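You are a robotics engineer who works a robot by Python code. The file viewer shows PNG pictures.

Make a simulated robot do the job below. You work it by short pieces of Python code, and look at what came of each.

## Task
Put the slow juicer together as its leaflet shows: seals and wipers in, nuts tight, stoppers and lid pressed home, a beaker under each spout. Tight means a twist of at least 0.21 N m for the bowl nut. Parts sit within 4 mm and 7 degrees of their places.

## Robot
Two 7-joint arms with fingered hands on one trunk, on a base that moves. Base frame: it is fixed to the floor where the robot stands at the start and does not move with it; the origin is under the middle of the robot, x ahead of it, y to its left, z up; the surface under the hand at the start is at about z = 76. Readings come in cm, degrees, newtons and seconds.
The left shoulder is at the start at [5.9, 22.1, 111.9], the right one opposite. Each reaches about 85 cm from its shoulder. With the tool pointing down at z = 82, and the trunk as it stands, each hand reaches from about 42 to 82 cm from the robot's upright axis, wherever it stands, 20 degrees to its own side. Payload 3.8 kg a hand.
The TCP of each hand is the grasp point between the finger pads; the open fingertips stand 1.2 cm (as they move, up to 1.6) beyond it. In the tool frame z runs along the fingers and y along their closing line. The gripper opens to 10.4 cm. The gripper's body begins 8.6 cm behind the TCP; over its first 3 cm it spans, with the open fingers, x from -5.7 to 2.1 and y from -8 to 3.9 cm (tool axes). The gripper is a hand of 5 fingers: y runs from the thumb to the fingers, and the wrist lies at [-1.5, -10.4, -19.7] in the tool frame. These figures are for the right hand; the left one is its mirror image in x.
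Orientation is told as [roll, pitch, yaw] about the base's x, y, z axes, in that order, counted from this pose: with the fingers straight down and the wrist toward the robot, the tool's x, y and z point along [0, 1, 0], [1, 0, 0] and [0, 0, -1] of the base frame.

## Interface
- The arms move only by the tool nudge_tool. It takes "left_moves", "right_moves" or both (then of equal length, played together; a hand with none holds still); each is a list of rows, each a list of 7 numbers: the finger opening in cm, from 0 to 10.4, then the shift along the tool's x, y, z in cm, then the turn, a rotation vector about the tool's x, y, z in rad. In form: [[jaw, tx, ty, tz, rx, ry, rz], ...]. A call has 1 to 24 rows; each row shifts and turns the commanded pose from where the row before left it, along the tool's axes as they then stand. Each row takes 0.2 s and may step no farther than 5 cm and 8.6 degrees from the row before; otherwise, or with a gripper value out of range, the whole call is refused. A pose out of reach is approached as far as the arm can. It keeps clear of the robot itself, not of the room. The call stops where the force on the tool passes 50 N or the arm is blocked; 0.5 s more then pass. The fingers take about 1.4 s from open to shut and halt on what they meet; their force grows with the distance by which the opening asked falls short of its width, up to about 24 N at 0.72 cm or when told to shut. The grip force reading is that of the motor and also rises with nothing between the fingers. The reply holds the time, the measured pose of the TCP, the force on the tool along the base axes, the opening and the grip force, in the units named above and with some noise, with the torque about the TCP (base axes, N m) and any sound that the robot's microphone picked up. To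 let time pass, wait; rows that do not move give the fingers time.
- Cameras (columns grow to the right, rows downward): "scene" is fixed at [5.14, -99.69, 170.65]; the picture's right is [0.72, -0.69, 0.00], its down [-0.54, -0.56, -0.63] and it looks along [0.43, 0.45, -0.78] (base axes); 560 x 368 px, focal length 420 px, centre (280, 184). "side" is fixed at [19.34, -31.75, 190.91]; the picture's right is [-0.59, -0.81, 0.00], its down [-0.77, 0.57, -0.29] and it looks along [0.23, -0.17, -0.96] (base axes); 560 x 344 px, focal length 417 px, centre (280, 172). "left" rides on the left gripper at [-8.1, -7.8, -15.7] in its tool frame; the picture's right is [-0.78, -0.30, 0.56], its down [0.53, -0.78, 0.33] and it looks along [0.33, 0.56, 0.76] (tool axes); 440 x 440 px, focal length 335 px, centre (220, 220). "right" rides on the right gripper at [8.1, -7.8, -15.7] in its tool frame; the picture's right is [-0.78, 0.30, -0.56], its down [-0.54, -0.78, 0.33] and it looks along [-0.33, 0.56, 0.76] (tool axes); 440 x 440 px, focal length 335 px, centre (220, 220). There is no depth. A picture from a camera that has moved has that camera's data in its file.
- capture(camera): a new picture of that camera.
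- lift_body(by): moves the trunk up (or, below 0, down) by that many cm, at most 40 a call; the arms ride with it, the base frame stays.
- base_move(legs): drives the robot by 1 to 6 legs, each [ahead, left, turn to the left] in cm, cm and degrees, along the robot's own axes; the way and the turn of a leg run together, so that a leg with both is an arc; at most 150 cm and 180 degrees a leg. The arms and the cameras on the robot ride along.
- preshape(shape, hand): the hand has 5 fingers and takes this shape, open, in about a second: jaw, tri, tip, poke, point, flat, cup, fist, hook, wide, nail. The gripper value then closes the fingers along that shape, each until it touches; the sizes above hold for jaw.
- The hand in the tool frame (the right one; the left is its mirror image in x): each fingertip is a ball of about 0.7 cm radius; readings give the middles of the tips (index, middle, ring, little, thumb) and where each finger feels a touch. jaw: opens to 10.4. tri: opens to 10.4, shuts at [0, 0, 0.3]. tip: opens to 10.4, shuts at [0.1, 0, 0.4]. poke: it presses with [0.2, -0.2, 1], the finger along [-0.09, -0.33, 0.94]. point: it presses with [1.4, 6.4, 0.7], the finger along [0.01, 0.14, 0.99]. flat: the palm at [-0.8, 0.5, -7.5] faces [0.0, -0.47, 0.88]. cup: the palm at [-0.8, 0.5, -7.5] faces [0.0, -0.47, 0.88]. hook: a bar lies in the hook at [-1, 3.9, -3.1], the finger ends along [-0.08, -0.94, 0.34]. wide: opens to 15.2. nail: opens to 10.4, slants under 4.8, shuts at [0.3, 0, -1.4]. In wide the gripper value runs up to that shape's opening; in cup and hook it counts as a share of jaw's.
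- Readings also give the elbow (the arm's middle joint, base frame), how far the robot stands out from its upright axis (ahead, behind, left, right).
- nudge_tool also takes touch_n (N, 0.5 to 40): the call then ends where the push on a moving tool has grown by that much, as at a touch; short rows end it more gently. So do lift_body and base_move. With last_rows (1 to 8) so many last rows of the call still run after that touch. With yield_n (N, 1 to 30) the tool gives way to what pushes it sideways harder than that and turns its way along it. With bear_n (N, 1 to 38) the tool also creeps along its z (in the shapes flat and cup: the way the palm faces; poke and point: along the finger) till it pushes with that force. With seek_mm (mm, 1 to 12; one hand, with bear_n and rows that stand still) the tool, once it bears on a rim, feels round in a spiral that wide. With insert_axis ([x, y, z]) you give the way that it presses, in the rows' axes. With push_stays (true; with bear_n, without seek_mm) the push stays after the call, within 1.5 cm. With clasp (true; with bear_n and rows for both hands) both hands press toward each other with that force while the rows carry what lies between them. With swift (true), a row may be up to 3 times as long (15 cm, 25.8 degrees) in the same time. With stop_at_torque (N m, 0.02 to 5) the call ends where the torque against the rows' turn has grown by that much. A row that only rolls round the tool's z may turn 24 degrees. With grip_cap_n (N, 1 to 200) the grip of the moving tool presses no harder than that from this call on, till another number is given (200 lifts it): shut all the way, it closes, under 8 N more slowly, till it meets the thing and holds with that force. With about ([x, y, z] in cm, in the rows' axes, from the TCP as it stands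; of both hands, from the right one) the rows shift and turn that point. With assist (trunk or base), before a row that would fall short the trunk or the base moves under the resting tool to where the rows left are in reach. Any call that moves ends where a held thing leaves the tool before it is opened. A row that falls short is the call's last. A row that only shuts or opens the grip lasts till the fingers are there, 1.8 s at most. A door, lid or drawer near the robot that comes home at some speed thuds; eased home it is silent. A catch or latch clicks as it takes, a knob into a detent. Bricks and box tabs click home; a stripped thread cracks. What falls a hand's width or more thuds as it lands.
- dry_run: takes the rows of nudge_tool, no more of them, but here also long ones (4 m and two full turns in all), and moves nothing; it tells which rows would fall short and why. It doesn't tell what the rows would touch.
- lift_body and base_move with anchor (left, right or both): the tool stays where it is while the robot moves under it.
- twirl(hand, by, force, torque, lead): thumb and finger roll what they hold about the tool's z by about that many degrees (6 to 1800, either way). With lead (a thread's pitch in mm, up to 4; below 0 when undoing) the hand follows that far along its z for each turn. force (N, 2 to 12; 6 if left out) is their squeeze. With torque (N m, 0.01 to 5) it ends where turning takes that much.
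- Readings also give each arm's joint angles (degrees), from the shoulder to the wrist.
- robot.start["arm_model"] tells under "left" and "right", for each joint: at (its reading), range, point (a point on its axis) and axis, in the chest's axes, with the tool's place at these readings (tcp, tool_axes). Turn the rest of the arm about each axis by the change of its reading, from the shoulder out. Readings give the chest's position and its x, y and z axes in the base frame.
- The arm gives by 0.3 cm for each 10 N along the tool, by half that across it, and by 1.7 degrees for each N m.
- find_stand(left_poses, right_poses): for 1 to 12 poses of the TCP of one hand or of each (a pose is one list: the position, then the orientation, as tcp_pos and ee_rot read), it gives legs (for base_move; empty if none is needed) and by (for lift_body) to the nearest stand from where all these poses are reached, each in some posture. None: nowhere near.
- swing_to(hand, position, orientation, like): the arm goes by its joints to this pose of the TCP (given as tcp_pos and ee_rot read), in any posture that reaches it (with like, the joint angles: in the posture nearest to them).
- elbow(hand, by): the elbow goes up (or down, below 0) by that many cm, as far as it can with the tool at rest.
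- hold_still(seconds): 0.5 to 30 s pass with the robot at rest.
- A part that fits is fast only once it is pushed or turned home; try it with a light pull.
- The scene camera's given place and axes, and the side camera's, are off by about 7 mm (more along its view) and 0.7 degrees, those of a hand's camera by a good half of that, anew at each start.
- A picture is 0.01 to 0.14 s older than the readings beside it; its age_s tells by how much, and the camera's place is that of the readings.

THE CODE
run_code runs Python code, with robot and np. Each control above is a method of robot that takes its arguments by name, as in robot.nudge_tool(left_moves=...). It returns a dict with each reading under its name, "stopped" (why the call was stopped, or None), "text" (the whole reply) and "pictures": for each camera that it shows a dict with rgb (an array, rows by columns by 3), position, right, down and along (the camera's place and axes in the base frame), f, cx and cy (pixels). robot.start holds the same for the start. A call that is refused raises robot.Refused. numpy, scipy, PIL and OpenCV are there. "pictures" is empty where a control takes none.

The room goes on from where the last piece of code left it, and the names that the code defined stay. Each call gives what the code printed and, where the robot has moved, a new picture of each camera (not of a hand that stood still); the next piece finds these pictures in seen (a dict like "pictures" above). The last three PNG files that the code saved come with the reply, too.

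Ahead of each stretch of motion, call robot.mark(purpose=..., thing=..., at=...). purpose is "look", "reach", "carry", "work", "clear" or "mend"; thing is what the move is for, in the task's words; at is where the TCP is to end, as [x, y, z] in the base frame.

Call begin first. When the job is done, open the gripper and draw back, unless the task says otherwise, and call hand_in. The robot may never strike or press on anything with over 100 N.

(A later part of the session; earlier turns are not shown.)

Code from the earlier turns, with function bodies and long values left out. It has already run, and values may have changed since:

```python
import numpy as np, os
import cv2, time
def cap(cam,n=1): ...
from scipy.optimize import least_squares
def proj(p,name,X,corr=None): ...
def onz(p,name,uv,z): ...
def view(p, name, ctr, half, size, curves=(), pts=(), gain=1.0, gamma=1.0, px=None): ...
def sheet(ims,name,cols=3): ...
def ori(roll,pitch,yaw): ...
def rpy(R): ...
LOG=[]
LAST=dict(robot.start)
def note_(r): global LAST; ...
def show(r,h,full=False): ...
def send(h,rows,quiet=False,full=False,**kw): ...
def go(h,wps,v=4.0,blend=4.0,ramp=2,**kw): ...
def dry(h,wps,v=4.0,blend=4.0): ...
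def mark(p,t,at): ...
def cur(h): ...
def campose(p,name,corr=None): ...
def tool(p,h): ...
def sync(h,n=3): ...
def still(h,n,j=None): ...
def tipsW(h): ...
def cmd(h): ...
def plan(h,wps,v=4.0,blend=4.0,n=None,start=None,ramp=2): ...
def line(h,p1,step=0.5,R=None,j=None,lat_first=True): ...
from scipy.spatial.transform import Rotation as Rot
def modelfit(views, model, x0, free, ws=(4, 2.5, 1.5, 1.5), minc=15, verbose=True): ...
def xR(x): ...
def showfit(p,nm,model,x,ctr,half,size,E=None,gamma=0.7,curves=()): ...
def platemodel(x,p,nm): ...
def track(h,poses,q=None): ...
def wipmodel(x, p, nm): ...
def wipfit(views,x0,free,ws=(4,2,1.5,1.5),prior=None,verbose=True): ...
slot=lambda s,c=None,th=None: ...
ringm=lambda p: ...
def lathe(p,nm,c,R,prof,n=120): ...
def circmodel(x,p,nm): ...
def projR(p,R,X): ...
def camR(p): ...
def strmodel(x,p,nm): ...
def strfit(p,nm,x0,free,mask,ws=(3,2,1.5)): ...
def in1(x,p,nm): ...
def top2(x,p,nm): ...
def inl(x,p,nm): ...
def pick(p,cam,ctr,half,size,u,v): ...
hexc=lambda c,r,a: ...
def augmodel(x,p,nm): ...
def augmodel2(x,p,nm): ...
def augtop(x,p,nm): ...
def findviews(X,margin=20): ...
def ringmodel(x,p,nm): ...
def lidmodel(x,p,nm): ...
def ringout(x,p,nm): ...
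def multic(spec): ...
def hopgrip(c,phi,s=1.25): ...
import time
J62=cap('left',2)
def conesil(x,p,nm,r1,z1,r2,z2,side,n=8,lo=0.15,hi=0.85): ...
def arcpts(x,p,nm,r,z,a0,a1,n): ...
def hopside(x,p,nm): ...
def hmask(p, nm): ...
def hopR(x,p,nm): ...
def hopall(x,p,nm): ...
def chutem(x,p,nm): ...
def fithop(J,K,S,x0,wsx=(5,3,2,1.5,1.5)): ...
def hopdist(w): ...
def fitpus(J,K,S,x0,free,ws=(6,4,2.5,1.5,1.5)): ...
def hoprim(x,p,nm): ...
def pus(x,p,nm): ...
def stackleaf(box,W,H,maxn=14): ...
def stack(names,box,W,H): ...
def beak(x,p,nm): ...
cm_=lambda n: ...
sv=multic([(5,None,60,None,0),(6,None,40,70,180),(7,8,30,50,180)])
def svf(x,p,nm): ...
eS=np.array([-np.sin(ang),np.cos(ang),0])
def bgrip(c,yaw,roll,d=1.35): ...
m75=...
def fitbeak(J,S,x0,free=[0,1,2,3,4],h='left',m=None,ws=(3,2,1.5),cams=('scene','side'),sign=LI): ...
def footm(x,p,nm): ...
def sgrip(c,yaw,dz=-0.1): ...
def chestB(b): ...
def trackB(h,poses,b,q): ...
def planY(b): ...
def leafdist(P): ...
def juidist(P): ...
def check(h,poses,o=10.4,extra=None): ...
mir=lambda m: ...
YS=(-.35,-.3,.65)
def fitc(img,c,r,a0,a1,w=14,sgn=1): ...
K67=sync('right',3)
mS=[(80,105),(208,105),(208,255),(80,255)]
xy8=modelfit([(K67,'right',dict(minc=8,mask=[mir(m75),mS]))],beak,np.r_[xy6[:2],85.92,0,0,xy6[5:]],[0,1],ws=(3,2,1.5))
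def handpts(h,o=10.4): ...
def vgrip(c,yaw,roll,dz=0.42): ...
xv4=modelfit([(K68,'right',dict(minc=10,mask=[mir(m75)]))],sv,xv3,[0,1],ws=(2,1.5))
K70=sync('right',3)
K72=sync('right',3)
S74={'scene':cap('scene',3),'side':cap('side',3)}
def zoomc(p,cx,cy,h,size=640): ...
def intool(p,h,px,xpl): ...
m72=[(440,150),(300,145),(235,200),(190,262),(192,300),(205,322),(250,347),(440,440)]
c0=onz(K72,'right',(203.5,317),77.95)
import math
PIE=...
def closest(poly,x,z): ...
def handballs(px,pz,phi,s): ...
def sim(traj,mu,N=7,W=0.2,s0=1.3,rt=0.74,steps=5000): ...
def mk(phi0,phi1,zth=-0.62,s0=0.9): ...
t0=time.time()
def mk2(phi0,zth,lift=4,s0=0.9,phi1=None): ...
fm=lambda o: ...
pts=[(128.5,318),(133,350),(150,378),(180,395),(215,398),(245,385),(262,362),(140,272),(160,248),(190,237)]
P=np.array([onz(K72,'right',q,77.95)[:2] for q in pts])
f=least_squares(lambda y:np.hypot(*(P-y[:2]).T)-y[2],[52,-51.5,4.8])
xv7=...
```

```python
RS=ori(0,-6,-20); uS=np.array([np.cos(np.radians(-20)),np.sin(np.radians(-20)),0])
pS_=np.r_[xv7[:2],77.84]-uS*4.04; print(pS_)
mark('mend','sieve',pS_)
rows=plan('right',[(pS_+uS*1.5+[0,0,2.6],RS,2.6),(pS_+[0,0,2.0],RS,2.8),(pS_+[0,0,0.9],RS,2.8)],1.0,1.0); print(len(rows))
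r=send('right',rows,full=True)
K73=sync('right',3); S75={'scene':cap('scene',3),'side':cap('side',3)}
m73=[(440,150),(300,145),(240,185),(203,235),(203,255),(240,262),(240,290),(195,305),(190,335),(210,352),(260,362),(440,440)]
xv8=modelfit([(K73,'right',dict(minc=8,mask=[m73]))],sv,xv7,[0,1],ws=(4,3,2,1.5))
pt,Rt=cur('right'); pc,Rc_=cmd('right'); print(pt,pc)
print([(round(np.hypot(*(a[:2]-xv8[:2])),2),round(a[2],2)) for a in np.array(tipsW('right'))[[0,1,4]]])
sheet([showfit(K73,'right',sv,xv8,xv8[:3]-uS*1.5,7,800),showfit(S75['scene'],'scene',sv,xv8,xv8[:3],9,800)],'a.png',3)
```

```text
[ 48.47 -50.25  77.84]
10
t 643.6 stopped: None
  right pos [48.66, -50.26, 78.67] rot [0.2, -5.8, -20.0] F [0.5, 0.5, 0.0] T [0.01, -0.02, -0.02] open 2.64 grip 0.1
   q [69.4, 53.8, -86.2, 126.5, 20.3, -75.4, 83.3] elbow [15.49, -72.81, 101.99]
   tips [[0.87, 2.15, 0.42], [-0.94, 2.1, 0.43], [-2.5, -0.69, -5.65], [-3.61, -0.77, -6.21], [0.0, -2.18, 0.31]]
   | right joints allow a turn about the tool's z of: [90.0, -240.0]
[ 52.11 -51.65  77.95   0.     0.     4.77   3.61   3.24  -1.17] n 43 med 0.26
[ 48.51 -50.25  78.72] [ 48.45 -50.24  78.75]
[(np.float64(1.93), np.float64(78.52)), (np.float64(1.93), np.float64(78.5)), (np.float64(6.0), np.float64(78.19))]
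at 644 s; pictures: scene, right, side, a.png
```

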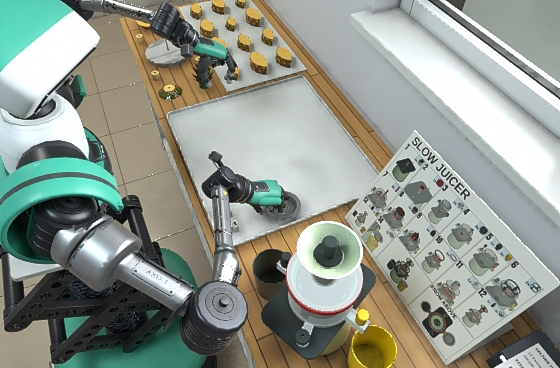

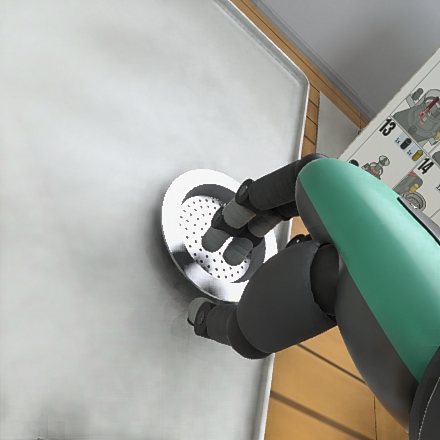

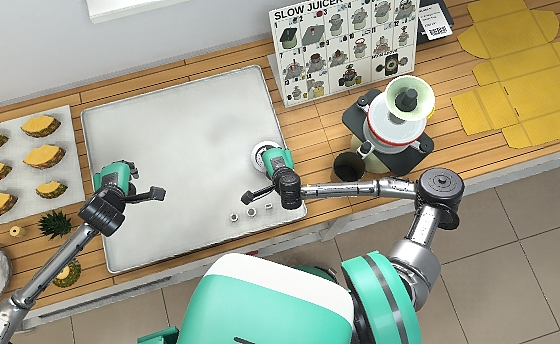

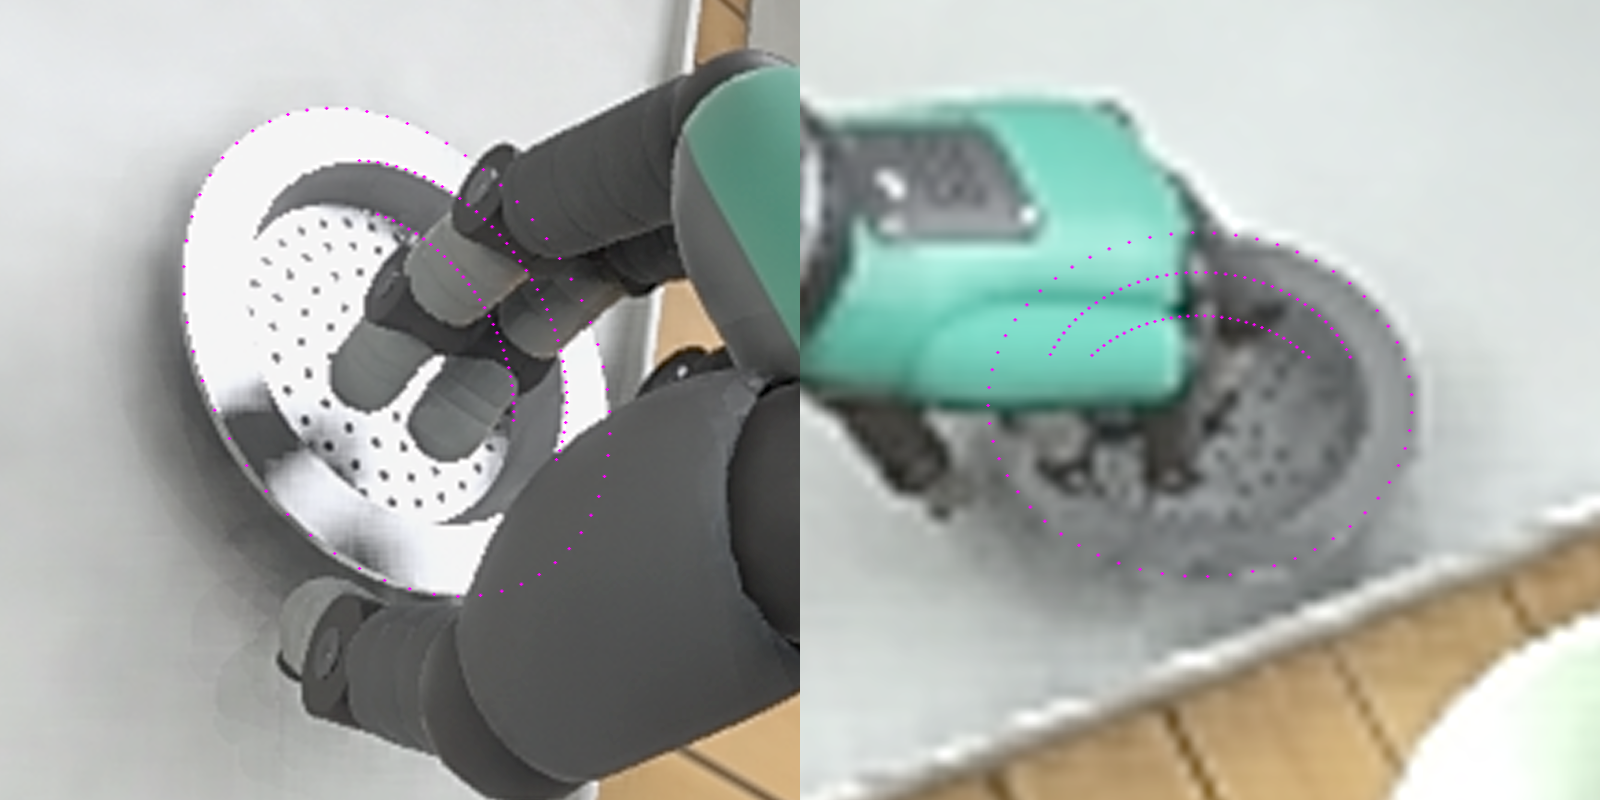

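```python
p1,R1=cmd('right')
rows=line('right',p1-uS*0.15+[0,0,-0.92],step=0.31)
r=send('right',rows,full=True)
r=send('right',still('right',4,0),grip_cap_n=8,full=True)
K74=sync('right',3); S76={'scene':cap('scene',3),'side':cap('side',3)}
xv9=modelfit([(K74,'right',dict(minc=8,mask=[m73]))],sv,xv8,[0,1,3,4],ws=(4,3,2,1.5))
print([(round(np.hypot(*(a[:2]-xv9[:2])),2),round(a[2],2)) for a in np.array(tipsW('right'))[[0,1,4]]])
sheet([showfit(K74,'right',sv,xv9,xv8[:3]-uS*1.5,7,800),showfit(S76['scene'],'scene',sv,xv9,xv8[:3],9,800)],'a.png',3)
```

```text
t 644.5 stopped: None
  right pos [48.29, -50.17, 77.88] rot [0.2, -5.8, -20.0] F [0.5, 0.6, 3.7] T [0.04, 0.07, 0.0] open 2.71 grip 0.0
   q [69.6, 53.6, -88.0, 126.0, 19.2, -74.5, 84.4] elbow [15.49, -72.81, 101.99]
   tips [[0.87, 2.15, 0.42], [-0.94, 2.1, 0.43], [-2.5, -0.69, -5.65], [-3.61, -0.77, -6.21], [0.0, -2.18, 0.31]]
   | right_touch: [-, -, -, -, [0.31, -2.45, 1.17]]
   | right joints allow a turn about the tool's z of: [90.0, -240.0]
t 646.4 stopped: None
  right pos [48.37, -50.06, 77.91] rot [0.2, -5.9, -19.9] F [-0.4, 0.3, 3.6] T [0.03, -0.04, 0.0] open 0.64 grip 8.0
   q [69.5, 53.6, -88.0, 126.0, 19.0, -74.5, 84.6] elbow [15.49, -72.81, 101.99]
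   tips [[0.87, 0.78, 0.45], [-0.79, 1.0, 0.26], [-2.53, -0.66, -6.18], [-3.58, -0.82, -6.65], [0.04, -1.35, 0.33]]
   | left_mean force: [0.09, 0.05, -0.05]
   | right_mean force: [-0.59, 0.08, 3.67]
   | right_touch: [[0.98, 0.36, 0.43], [-1.01, 0.55, 0.55], -, -, [-0.02, -0.96, 0.37]]
   | right joints allow a turn about the tool's z of: [90.0, -240.0]
[ 51.95 -51.09  77.95  -0.25   1.29   4.77   3.61   3.24  -1.17] n 38 med 0.17
[(np.float64(2.98), np.float64(77.5)), (np.float64(2.9), np.float64(77.71)), (np.float64(5.05), np.float64(77.4))]
at 646 s; pictures: scene, right, side, a.png
```

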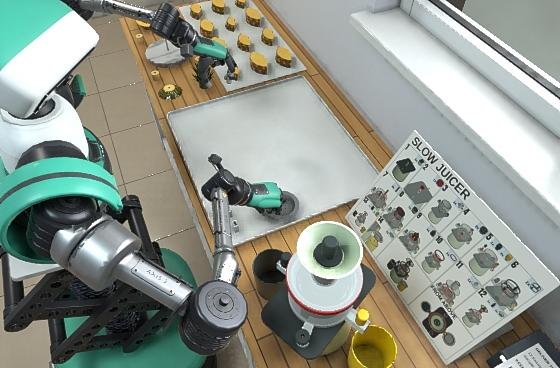

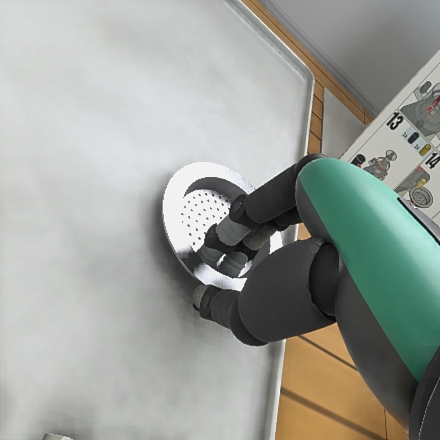

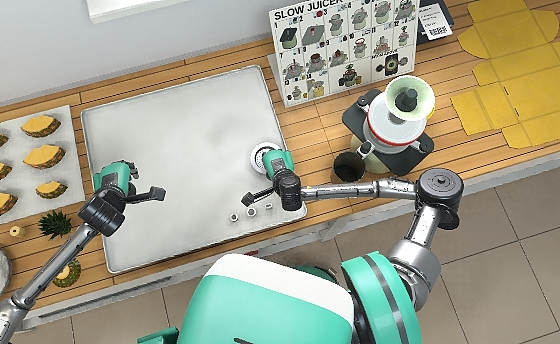

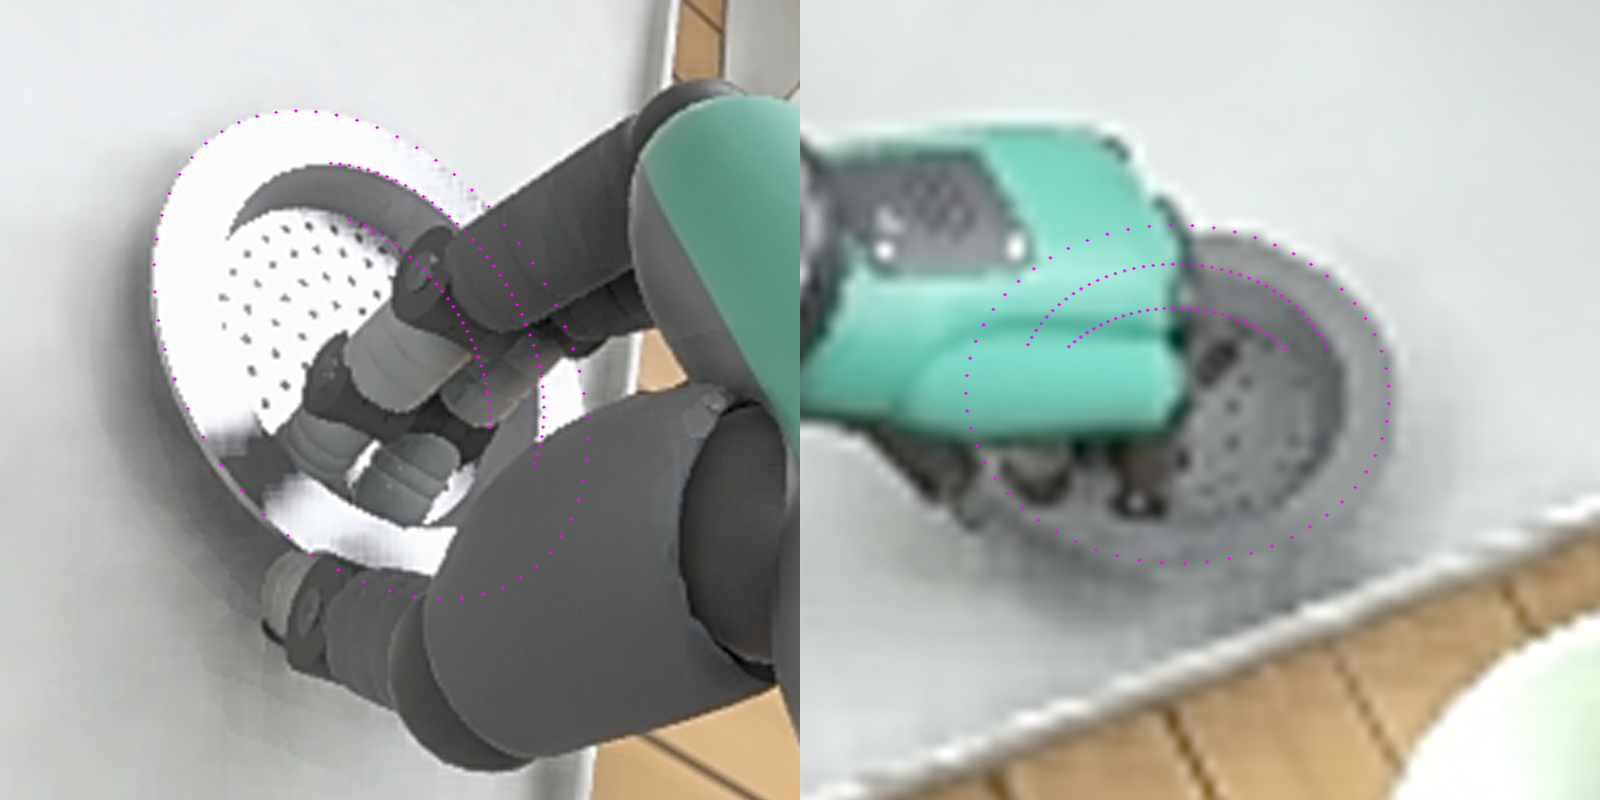

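```python
p1,R1=cmd('right')
r=go('right',[(p1+[0,0,1.6],R1,0)],v=0.4,ramp=1,full=True)
K75=sync('right',3); S77={'scene':cap('scene',3),'side':cap('side',3)}
sheet([view(K75,'right',xv9[:3]-uS*1.5+[0,0,1],7,640,gamma=.8),view(S77['scene'],'scene',xv9[:3]+[0,0,1],8,640,gamma=.8),view(S77['side'],'side',xv9[:3]+[0,0,1],8,640,gamma=.8)],'a.png',3)
```

```text
t 647.8 stopped: None
  right pos [48.45, -50.24, 79.48] rot [0.2, -5.9, -20.0] F [-0.9, -0.5, 0.6] T [-0.01, -0.05, 0.01] open 0.61 grip 7.4
   q [70.6, 54.2, -86.6, 127.4, 21.1, -75.8, 83.5] elbow [15.47, -72.88, 102.69]
   tips [[0.87, 0.78, 0.45], [-0.79, 1.0, 0.26], [-2.44, -0.53, -6.51], [-3.66, -0.64, -6.92], [0.0, -1.13, 0.32]]
   | right_touch: [[0.92, 0.36, 0.36], [-0.93, 0.52, 0.4], -, -, [-0.03, -0.69, -0.3]]
   | right joints allow a turn about the tool's z of: [90.0, -240.0]
at 648 s; pictures: scene, right, side, a.png
```

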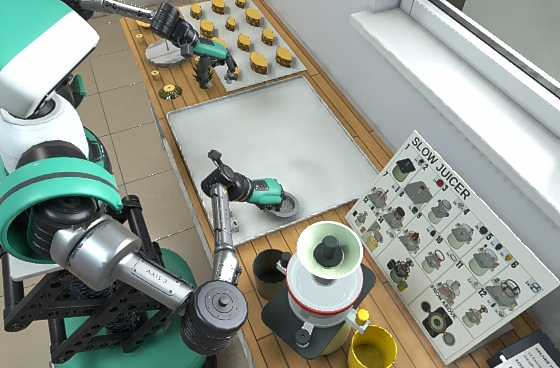

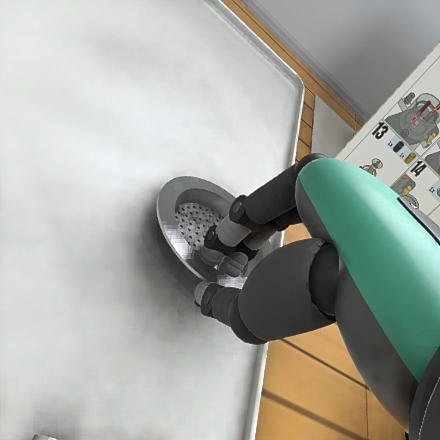

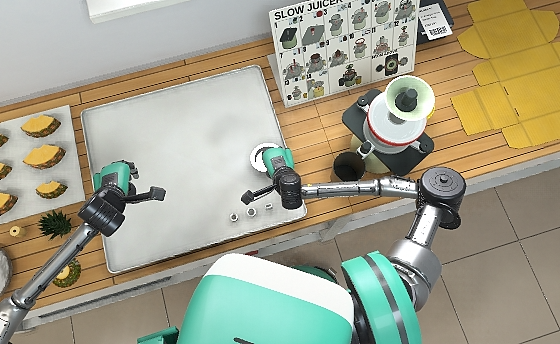

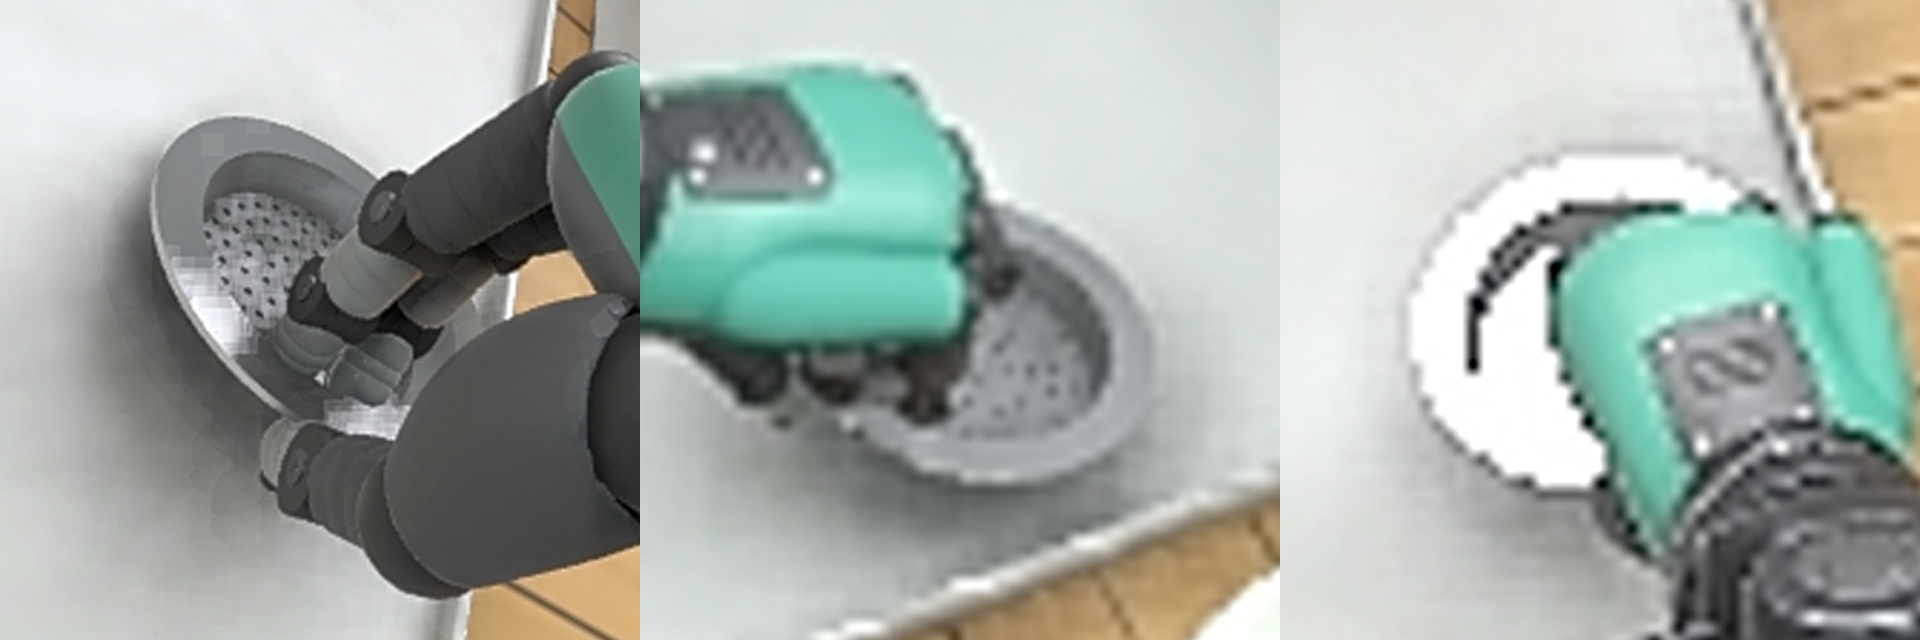

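```python
p1,R1=cmd('right'); RS2=ori(0,-32,-20)
w=[(p1+[0,0,1.8],RS2,0)]
rows=plan('right',w,0.4,1,n=9,ramp=1); rd=robot.dry_run(right_moves=rows); print(rd['text'].split('\n')[0])
if 'every row' in rd['text']:
    r=send('right',rows,full=True)
    K76=sync('right',3); S78={'scene':cap('scene',3),'side':cap('side',3)}
    c1=xv9[:3]+[0,0,3]
    sheet([view(K76,'right',c1-uS*1.5,7,640,gamma=.8),view(S78['scene'],'scene',c1,8,640,gamma=.8),view(S78['side'],'side',c1,8,640,gamma=.8)],'a.png',3)
```

```text
every row is in reach
t 650.0 stopped: None
  right pos [48.36, -50.36, 81.37] rot [0.0, -32.1, -19.8] F [-0.3, -0.1, -0.4] T [0.04, 0.03, 0.01] open 0.55 grip 8.2
   q [63.1, 55.9, -95.1, 132.9, -20.3, -80.0, 97.8] elbow [13.45, -72.47, 100.3]
   tips [[0.75, 0.55, 0.3], [-0.96, 0.78, 0.23], [-2.55, -0.41, -6.64], [-3.8, -0.51, -7.02], [-0.01, -0.8, 0.18]]
   | right_touch: [[0.91, 0.26, -0.03], [-1.09, 0.46, -0.04], -, -, [0.01, -0.41, -0.05]]
   | right joints allow a turn about the tool's z of: [100.0, -90.0]
at 650 s; pictures: scene, right, side, a.png
```

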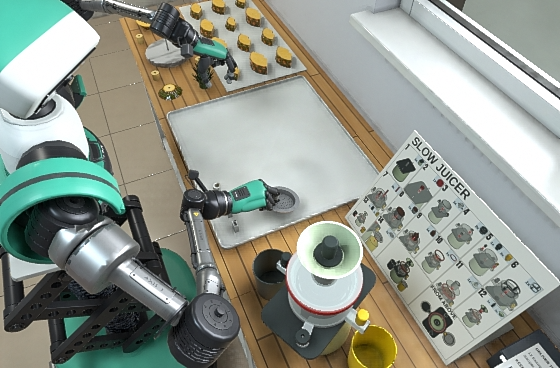

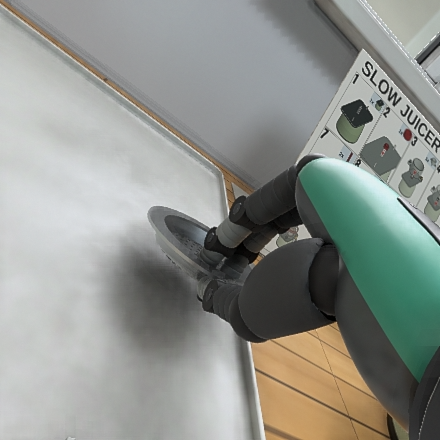

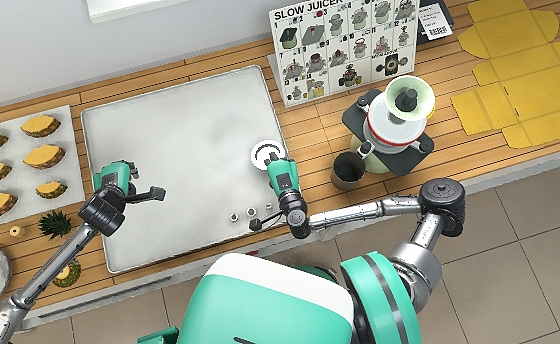

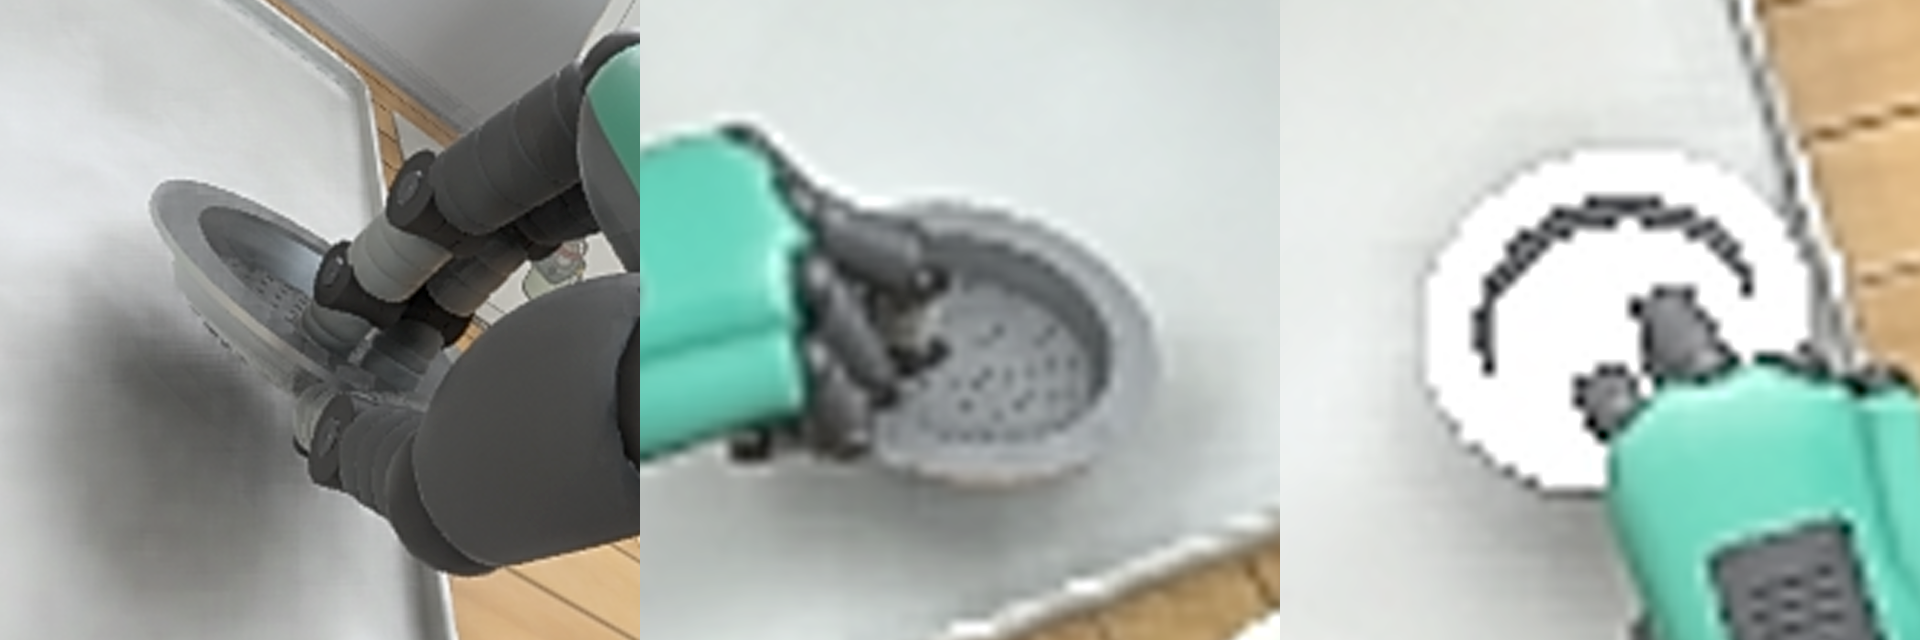

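```python
def svm(x,p,nm):
    parts=[arcpts(x,p,nm,x[5],0,95,265,44),arcpts(x,p,nm,x[5],-0.2,-85,85,40),arcpts(x,p,nm,x[6],0,110,250,30)]
    return np.concatenate([a for a,b in parts]),np.concatenate([b for a,b in parts])
def hmaskR(p,nm,h='right'):
    pt,Rt=cur(h); P=np.array([pt+Rt@np.array([a,b,c]) for a,b,c in [(a,b,c) for a in (-1.9,1.9) for b in (-1.8,2.2) for c in (1.1,-1)]+[(a,b,c) for a in(-6,2.4) for b in(-7,4.5) for c in(-4.5,-13)]])
    return [list(map(tuple,cv2.convexHull(proj(p,nm,P).astype(np.float32))[:,0]))]
m76r=[(440,150),(300,145),(232,198),(203,230),(200,262),(222,280),(196,280),(196,312),(250,347),(440,440)]
def fitsv(K,S,x0,cams=('scene','side'),ws=(6,4,2.5,1.5,1.5),extra=[],free=[0,1,2,3,4]):
    V=[(K,'right',dict(minc=7,mask=[m76r]+extra))]+[(S[k],k,dict(minc=7,ws=.45,wt=.7,mask=hmaskR(S[k],k))) for k in cams]
    return modelfit(V,svm,x0,free,ws=ws)
def svinit(rel,ut=4.1,zt=-0.9):
    pt,Rt=cur('right'); a=np.radians(rel)
    ez=np.array([0,np.sin(a),-np.cos(a)]); eu=np.array([0,np.cos(a),np.sin(a)])
    c=pt+Rt@(np.array([0,-0.8,0.25])+eu*ut-ez*zt); zz=Rt@ez
    return np.r_[c,-np.degrees(np.arcsin(zz[1])),np.degrees(np.arcsin(zz[0])),4.77,3.61]
def svrep(x):
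    pt,Rt=cur('right'); zz=Rt.T@xR(x)[:,2]; print('rel angle',round(np.degrees(np.arctan2(zz[1],-zz[2])),1),'roll',round(np.degrees(zz[0]),1),'centre',np.round(Rt.T@(x[:3]-pt),2))
    for k in (0,1,4):
        w=xR(x).T@(pt+Rt@np.array(LAST['right_fingertips'][k])-x[:3]); print('  tip',k,round(np.hypot(w[0],w[1]),2),round(w[2],2))
best=None
for rel in (42,47,52):
    x=fitsv(K76,S78,svinit(rel,4.4,-0.75)); n=sum(e[2].sum() for e in modelfit.E)
    if best is None or n>best[0]: best=(n,x)
xs1=best[1]; svrep(xs1); c1=xs1[:3]
sheet([showfit(K76,'right',svm,xs1,c1-uS*1.5,6,640),showfit(S78['scene'],'scene',svm,xs1,c1,7,640),showfit(S78['side'],'side',svm,xs1,c1,7,640)],'a.png',3)
```

```text
[ 51.88 -51.54  80.93   0.56  14.5    4.77   3.61] n 200 med 0.17
[ 51.88 -51.53  80.93   0.57  14.51   4.77   3.61] n 200 med 0.16
[ 51.67 -51.29  80.07  10.46  20.9    4.77   3.61] n 127 med 0.18
rel angle 45.9 roll 4.4 centre [0.1  2.94 2.29]
  tip 0 3.17 -0.28
  tip 1 3.17 -0.2
  tip 4 4.12 -1.22
at 650 s; pictures: a.png
```

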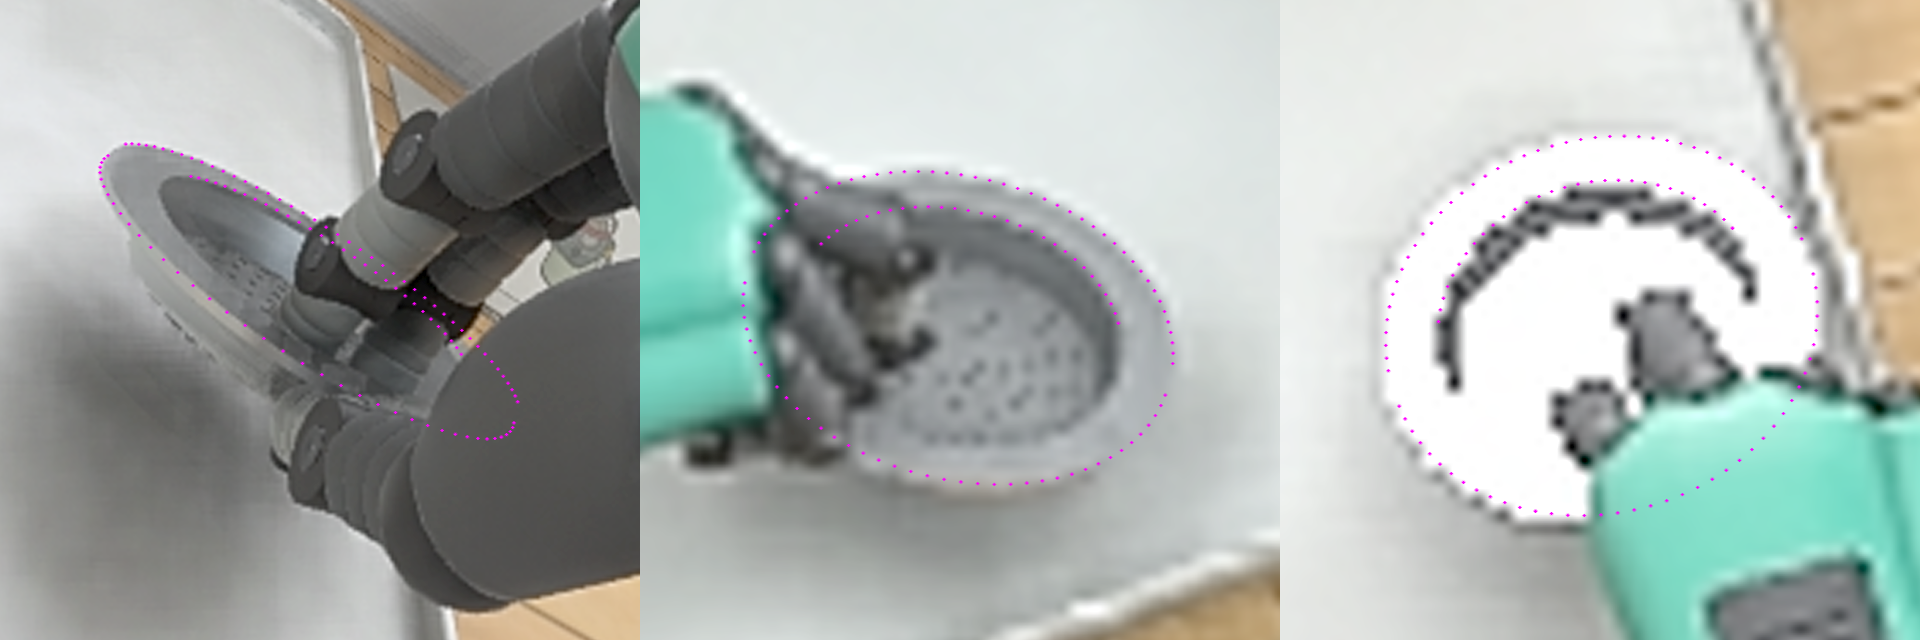

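```python
r=note_(robot.hold_still(seconds=2.0)); show(r,'right',True)
K77=sync('right',3); S79={'scene':cap('scene',3),'side':cap('side',3)}
xs2=fitsv(K77,S79,xs1); svrep(xs2)
sheet([showfit(K77,'right',svm,xs2,c1-uS*1.5,6,640),showfit(S79['scene'],'scene',svm,xs2,c1,7,640),showfit(S79['side'],'side',svm,xs2,c1,7,640)],'a.png',3)
```

```text
t 652.0 stopped: None
  right pos [48.37, -50.36, 81.36] rot [0.1, -32.0, -19.9] F [-0.1, -0.2, -0.5] T [-0.03, 0.0, -0.01] open 0.51 grip 8.1
   q [63.1, 55.9, -95.0, 132.8, -20.3, -80.0, 97.8] elbow [13.45, -72.47, 100.3]
   tips [[0.87, 0.55, 0.43], [-0.96, 0.78, 0.23], [-2.55, -0.41, -6.64], [-3.8, -0.51, -7.02], [-0.01, -0.8, 0.18]]
   | left_mean force: [0.19, 0.14, 0.06]
   | right_mean force: [0.03, -0.08, -0.27]
   | right_touch: [[1.0, 0.23, 0.06], [-1.08, 0.4, -0.03], -, -, [0.07, -0.41, -0.04]]
[ 51.87 -51.53  80.85   0.06  14.84   4.77   3.61] n 199 med 0.17
rel angle 46.0 roll 5.0 centre [0.1  2.9  2.34]
  tip 0 3.11 -0.29
  tip 1 3.17 -0.15
  tip 4 4.12 -1.16
at 652 s; pictures: scene, side, a.png
```

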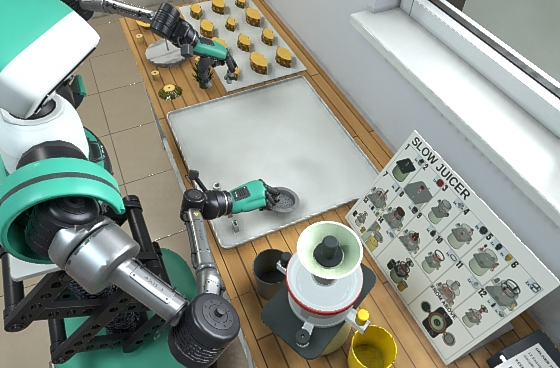

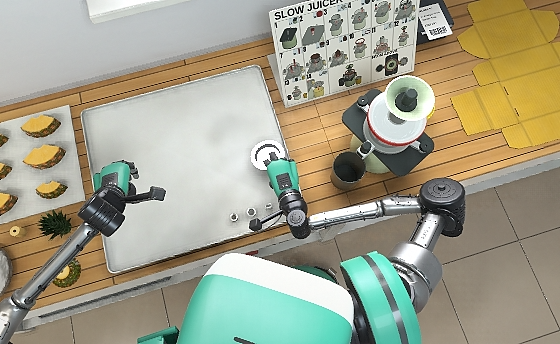

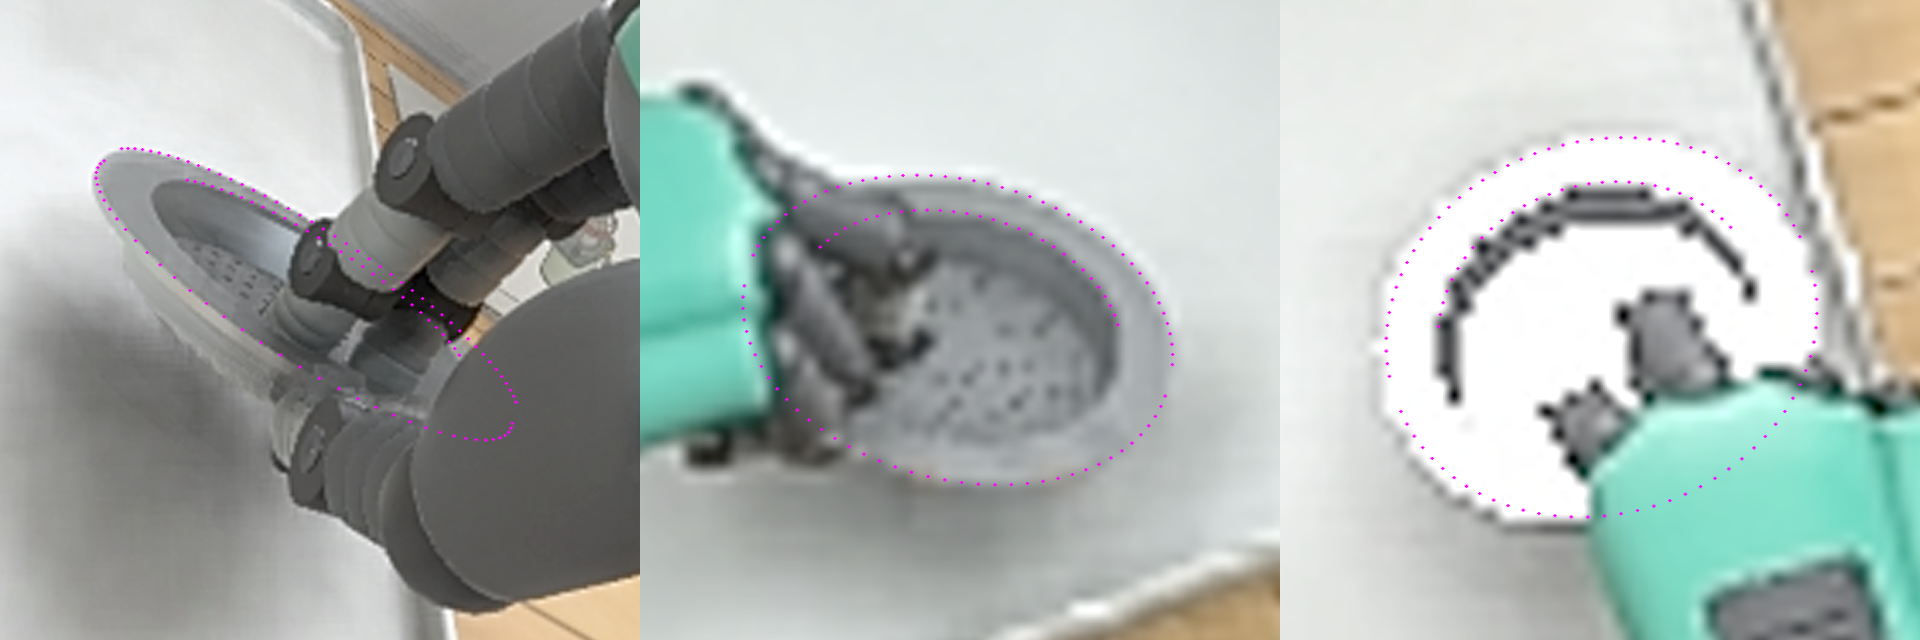

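```python
def simrel(alpha,shift,gap,mup,mur,up=0.27,back=0.0,steps=9000,rt=0.74):
    # rim top at z=0; sieve starts in the measured hook pose
    T=-math.radians(alpha); X=shift; Z=0.2+4.25*math.sin(-T)+gap; phi=math.radians(46-alpha)
    c,sn=math.cos(T),math.sin(T); tx,tz=X+c*-4.12-sn*-1.1,Z+sn*-4.12+c*-1.1
    px0=tx-(-0.9*math.cos(phi)+0.3*math.sin(phi)); pz0=tz-(-0.9*math.sin(phi)-0.3*math.cos(phi))
    rim=[(sx*(4.25-0.05*d),-0.1-d) for sx in(-1,1) for d in np.arange(0,1.3,0.1)]; R1_,R2_=rim[:13],rim[13:]
    st={};prev=None;vx=vz=vt=0; low=9
    for k in range(steps):
        t=min(1,k/(steps*0.8)); s=0.22+1.7*t; px=px0-back*t; pz=pz0+up*2*1.7*t
        th,fi=handballs(px,pz,phi,s); c,sn=math.cos(T),math.sin(T); Fx,Fz,M=0,-0.3,0.3*0.7*sn*-1*-1*0; ns={}
        if th[0][0]>-4.35-0.75: low=min(low,th[0][1]-0.8)
        for nm,B,r,kk,mu in (('t',th,rt,10,mup),('f',fi,0.68,10,mup),('a',R1_,0.1,20,mur),('b',R2_,0.1,20,mur)):
            for j,poly in enumerate(PIE+[[(-a,b) for a,b in P_[::-1]] for P_ in PIE[:2]]):
                if (nm in 'tfa' and j>2) or (nm=='b' and j<2): continue
                b=None
                for i,(bx,bz) in enumerate(B):
                    lx,lz=c*(bx-X)+sn*(bz-Z),-sn*(bx-X)+c*(bz-Z); (d,qx,qz),ins=closest(poly,lx,lz)
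                    if b is None or d<b[0]: b=(d,qx,qz,lx,lz,i)
                    if nm in 'ab' and i==0 and d>0.6: break
                d,qx,qz,lx,lz,i=b
                if d<r and d>1e-6:
                    nx,nz=(qx-lx)/d,(qz-lz)/d; nx,nz=c*nx-sn*nz,sn*nx+c*nz; rx,rz=c*qx-sn*qz,sn*qx+c*qz; fn=kk*(r-d)
                    hb=(B[i][0]-prev[nm][i][0],B[i][1]-prev[nm][i][1]) if prev else (0,0)
                    rel=(hb[0]-vx+vt*rz)*-nz+(hb[1]-vz-vt*rx)*nx; ft=max(-mu*fn,min(mu*fn,st.get((nm,j),0)+kk*rel)); ns[(nm,j)]=ft
                    fx,fz=fn*nx-ft*nz,fn*nz+ft*nx; Fx+=fx;Fz+=fz;M+=rx*fz-rz*fx
        st=ns; prev={'t':th,'f':fi,'a':R1_,'b':R2_}
        vx=0.85*vx+Fx*0.004; vz=0.85*vz+Fz*0.004; vt=0.85*vt+M*0.004/9; X+=vx;Z+=vz;T+=vt
    return 'X %.2f Z %.2f tilt %.0f thumb over rim %.2f'%(X,Z,math.degrees(T),low)
t0=time.time()
for al,sh,gp in ((14,0.2,0.1),(14,0.35,0.1),(17,0.35,0.05),(20,0.4,0.05)):
    for up in (0.27,0.12):
        print(al,sh,up,[simrel(al,sh,gp,mp,mr,up,steps=3000) for mp,mr in((0.4,0.4),(1.0,0.3))])
print(time.time()-t0)
```

```text
14 0.2 0.27 ['X 0.23 Z 0.19 tilt -0 thumb over rim 0.39', 'X -0.16 Z 0.19 tilt 0 thumb over rim 0.39']
14 0.2 0.12 ['X 0.19 Z 0.19 tilt -0 thumb over rim 0.07', 'X -0.12 Z 0.19 tilt 0 thumb over rim 0.07']
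14 0.35 0.27 ['X 0.38 Z 0.19 tilt -0 thumb over rim 0.39', 'X 0.05 Z 0.19 tilt -0 thumb over rim 0.39']
14 0.35 0.12 ['X 0.34 Z 0.19 tilt -0 thumb over rim 0.02', 'X 0.05 Z 0.19 tilt -0 thumb over rim 0.02']
17 0.35 0.27 ['X 0.42 Z 0.19 tilt -0 thumb over rim 0.79', 'X 0.26 Z 0.19 tilt -0 thumb over rim 0.79']
17 0.35 0.12 ['X 0.37 Z 0.19 tilt -0 thumb over rim 0.48', 'X 0.21 Z 0.19 tilt -0 thumb over rim 0.48']
20 0.4 0.27 ['X 0.43 Z 0.19 tilt -0 thumb over rim 1.23', 'X 0.34 Z 0.19 tilt -0 thumb over rim 1.23']
20 0.4 0.12 ['X 0.43 Z 0.19 tilt -0 thumb over rim 0.97', 'X 0.28 Z 0.19 tilt -0 thumb over rim 0.97']
26.87404990196228
at 652 s; pictures: none, as the robot has not moved
```

```python
pt,Rt=cur('right'); inS=(Rt.T@(xs2[:3]-pt),Rt.T@xR(xs2))
S80={'scene':S79['scene']}
xy9=modelfit([(K67,'right',dict(minc=8,mask=[mir(m75),mS])),(S79['scene'],'scene',dict(minc=10,sign=YS,ws=.5,wt=.8,mask=[[(350,305),(372,305),(372,335),(350,340)],[(0,366),(560,366),(560,500),(0,500)]]))],beak,xy8,[0,1],ws=(2,1.5)); YB=xy9[:3].copy()
def svpose(inh,c,psi,alpha):
    # tool pose that puts the sieve's top centre at c, tilted alpha (far side down) along heading psi
    ez=inh[1][:,2]; ex=inh[0].copy(); ex=np.array([0,1,1.])-ez*(ez@np.array([0,1,1.])); ex/=np.linalg.norm(ex); B=np.stack([ex,np.cross(ez,ex),ez],1)
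    Rw=Rot.from_euler('yz',[alpha,psi],degrees=True).as_matrix(); R=Rw@B.T
    return np.array(c)-R@inh[0],R
SVP=np.array([inS[0]+inS[1]@[r_*np.cos(a),r_*np.sin(a),z] for r_,z in((4.8,0),(3.4,-1.4)) for a in np.linspace(0,2*np.pi,20,endpoint=False)])
for psi in (0,8):
    u_=np.array([np.cos(np.radians(psi)),np.sin(np.radians(psi)),0])
    cF=np.r_[YB[:2],87.35]+u_*0.15
    pF,RF=svpose(inS,cF,psi,15); pPre,_=svpose(inS,cF-eS*4.6+[0,0,1.35],psi,15); print(psi,pF,rpy(RF))
    p1,R1=cmd('right')
    w5=[((52.5,-53.5,90),ori(0,-32,-21),0),((56,-61,108),ori(0,-32,-24),0),((53,-78,118),ori(0,-32,-20),0),((41,-96,117),ori(0,-32,-8),0),(pPre+[0,0,14],RF,0),(pPre,RF,0),(pF+[0,0,1.35],RF,0),(pF,RF,0)]
    r=dry('right',w5,v=4,blend=3)
    _=plan('right',w5,2,3); a=check('right',plan.poses,0.6,SVP); print(np.round(a[::2,1],1))
    T=track('right',plan.poses); d=[np.linalg.norm(t[3][5]-t[3][1]) for t in T]; print(min(d),max(d))
```

```text
[ 37.02 -92.78  85.92   0.     0.     4.35   3.86  -9.91] n 51 med 0.2
0 [ 33.48 -92.85  87.86] [  5.64 -30.83  -4.11]
30 rows: every row is in reach
leaflet 12.6 @ 6 juicer 0.8 @ 53 of 56
[15.4 15.  14.3 13.7 13.7 14.8 15.6 15.9 15.9 14.  12.3 11.7 12.4 12.  10.8 10.  10.2 11.1 11.3  9.5  8.   7.8  7.   4.2  2.7  2.4  0.9  1.1]
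29.313432591161643 54.41783711804379
8 [ 33.52 -93.35  87.86] [  5.64 -30.83   3.89]
30 rows: every row is in reach
leaflet 12.6 @ 6 juicer 0.9 @ 53 of 56
[15.4 15.  14.3 13.7 13.7 14.8 15.6 15.9 15.9 14.  12.3 11.7 12.4 12.  10.8 10.  10.2 11.1 11.3  9.5  8.   7.8  6.9  4.   2.7  2.4  1.   1.1]
29.31334640861092 57.065893547871354
at 652 s; pictures: scene, side
```

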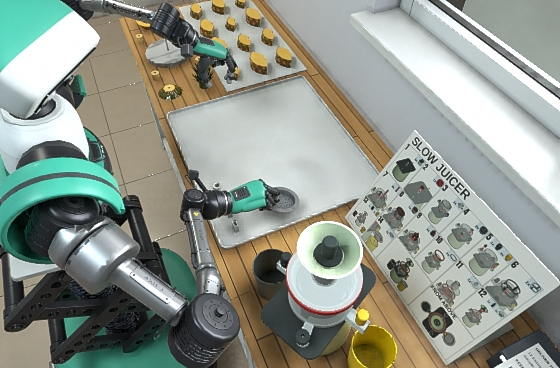

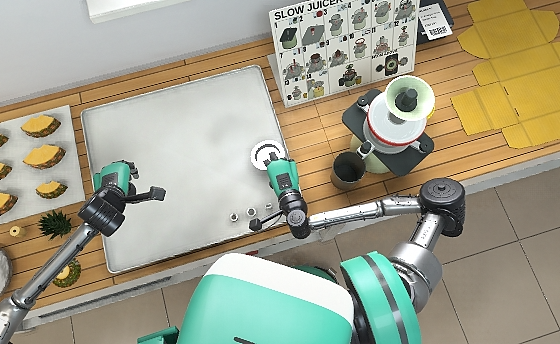

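```python
psi=8; u_=np.array([np.cos(np.radians(psi)),np.sin(np.radians(psi)),0])
w5=[((52.5,-53.5,90),ori(0,-32,-21),0),((56,-61,107),ori(0,-32,-24),0),((53,-78,116),ori(0,-32,-20),0),((41,-96,114.5),ori(0,-32,-8),0),(pPre+[0,0,13],RF,0),(pPre+[0,0,9],RF,0)]
rows=plan('right',w5,4,5,n=24,ramp=3); a=check('right',plan.poses,0.6,SVP); print(max(np.linalg.norm(x[1:4]) for x in rows))
rd=robot.dry_run(right_moves=rows); print(rd['text'].split('\n')[0])
if 'every row' in rd['text'] and a[:,1].min()>4:
    mark('carry','sieve',pF)
    r=send('right',rows,full=True)
    K78=sync('right',3); S81={'scene':cap('scene',3),'side':cap('side',3)}
    pt,Rt=cur('right'); c1=pt+Rt@inS[0]; zz=(Rt@inS[1])[:,2]; x0=np.r_[c1,-np.degrees(np.arcsin(zz[1])),np.degrees(np.arcsin(zz[0])),4.77,3.61]
    xs3=fitsv(K78,S81,x0); svrep(xs3)
    sheet([showfit(K78,'right',svm,xs3,c1-uS*1.5,7,640),showfit(S81['scene'],'scene',svm,xs3,c1,9,640),showfit(S81['side'],'side',svm,xs3,c1,9,640)],'a.png',3)
```

```text
leaflet 12.6 @ 4 juicer 3.6 @ 23 of 24
4.287158403690944
every row is in reach
at 652 s; pictures: scene, side
```

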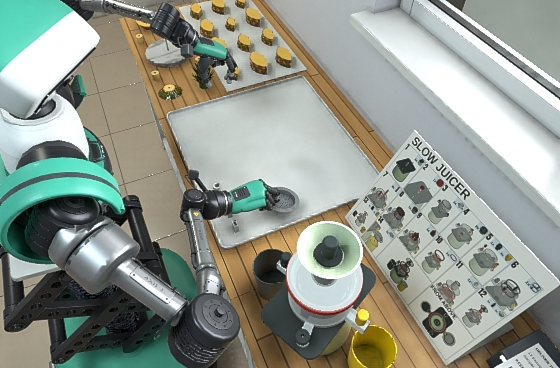

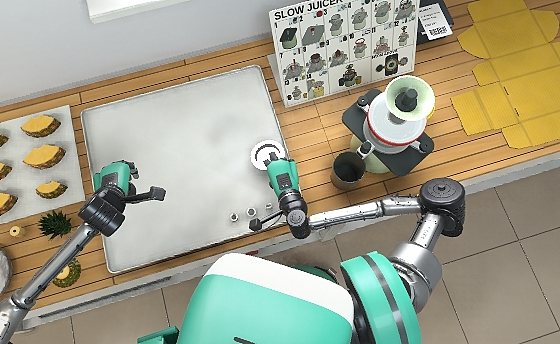

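```python
mark('carry','sieve',pF)
r=send('right',rows,full=True)
K78=sync('right',3); S81={'scene':cap('scene',3),'side':cap('side',3)}
pt,Rt=cur('right'); c1=pt+Rt@inS[0]; zz=(Rt@inS[1])[:,2]; x0=np.r_[c1,-np.degrees(np.arcsin(zz[1])),np.degrees(np.arcsin(zz[0])),4.77,3.61]
xs3=fitsv(K78,S81,x0); svrep(xs3)
sheet([showfit(K78,'right',svm,xs3,c1-uS*1.5,7,640),showfit(S81['scene'],'scene',svm,xs3,c1,9,640),showfit(S81['side'],'side',svm,xs3,c1,9,640)],'a.png',3)
```

```text
t 657.8 stopped: None
  right pos [34.05, -97.97, 98.29] rot [5.8, -30.8, 3.6] F [0.3, 0.3, -1.1] T [0.03, -0.01, 0.03] open 0.46 grip 8.4
   q [81.3, 94.2, -77.9, 59.7, 162.0, -61.8, -78.2] elbow [-1.93, -74.89, 112.38]
   tips [[0.9, 0.5, 0.26], [-0.96, 0.78, 0.23], [-2.55, -0.41, -6.64], [-3.8, -0.51, -7.02], [-0.11, -0.92, 0.19]]
   | right_touch: [[0.96, 0.12, 0.0], [-1.03, 0.38, -0.03], -, -, [0.03, -0.45, 0.09]]
   | right joints allow a turn about the tool's z of: [200.0, -30.0]
[ 37.82 -97.39  97.67  -2.18  13.45   4.77   3.61] n 177 med 0.23
rel angle 44.5 roll 5.4 centre [0.1  2.99 2.49]
  tip 0 3.43 -0.08
  tip 1 3.33 -0.04
  tip 4 4.4 -1.12
at 658 s; pictures: scene, right, side, a.png
```

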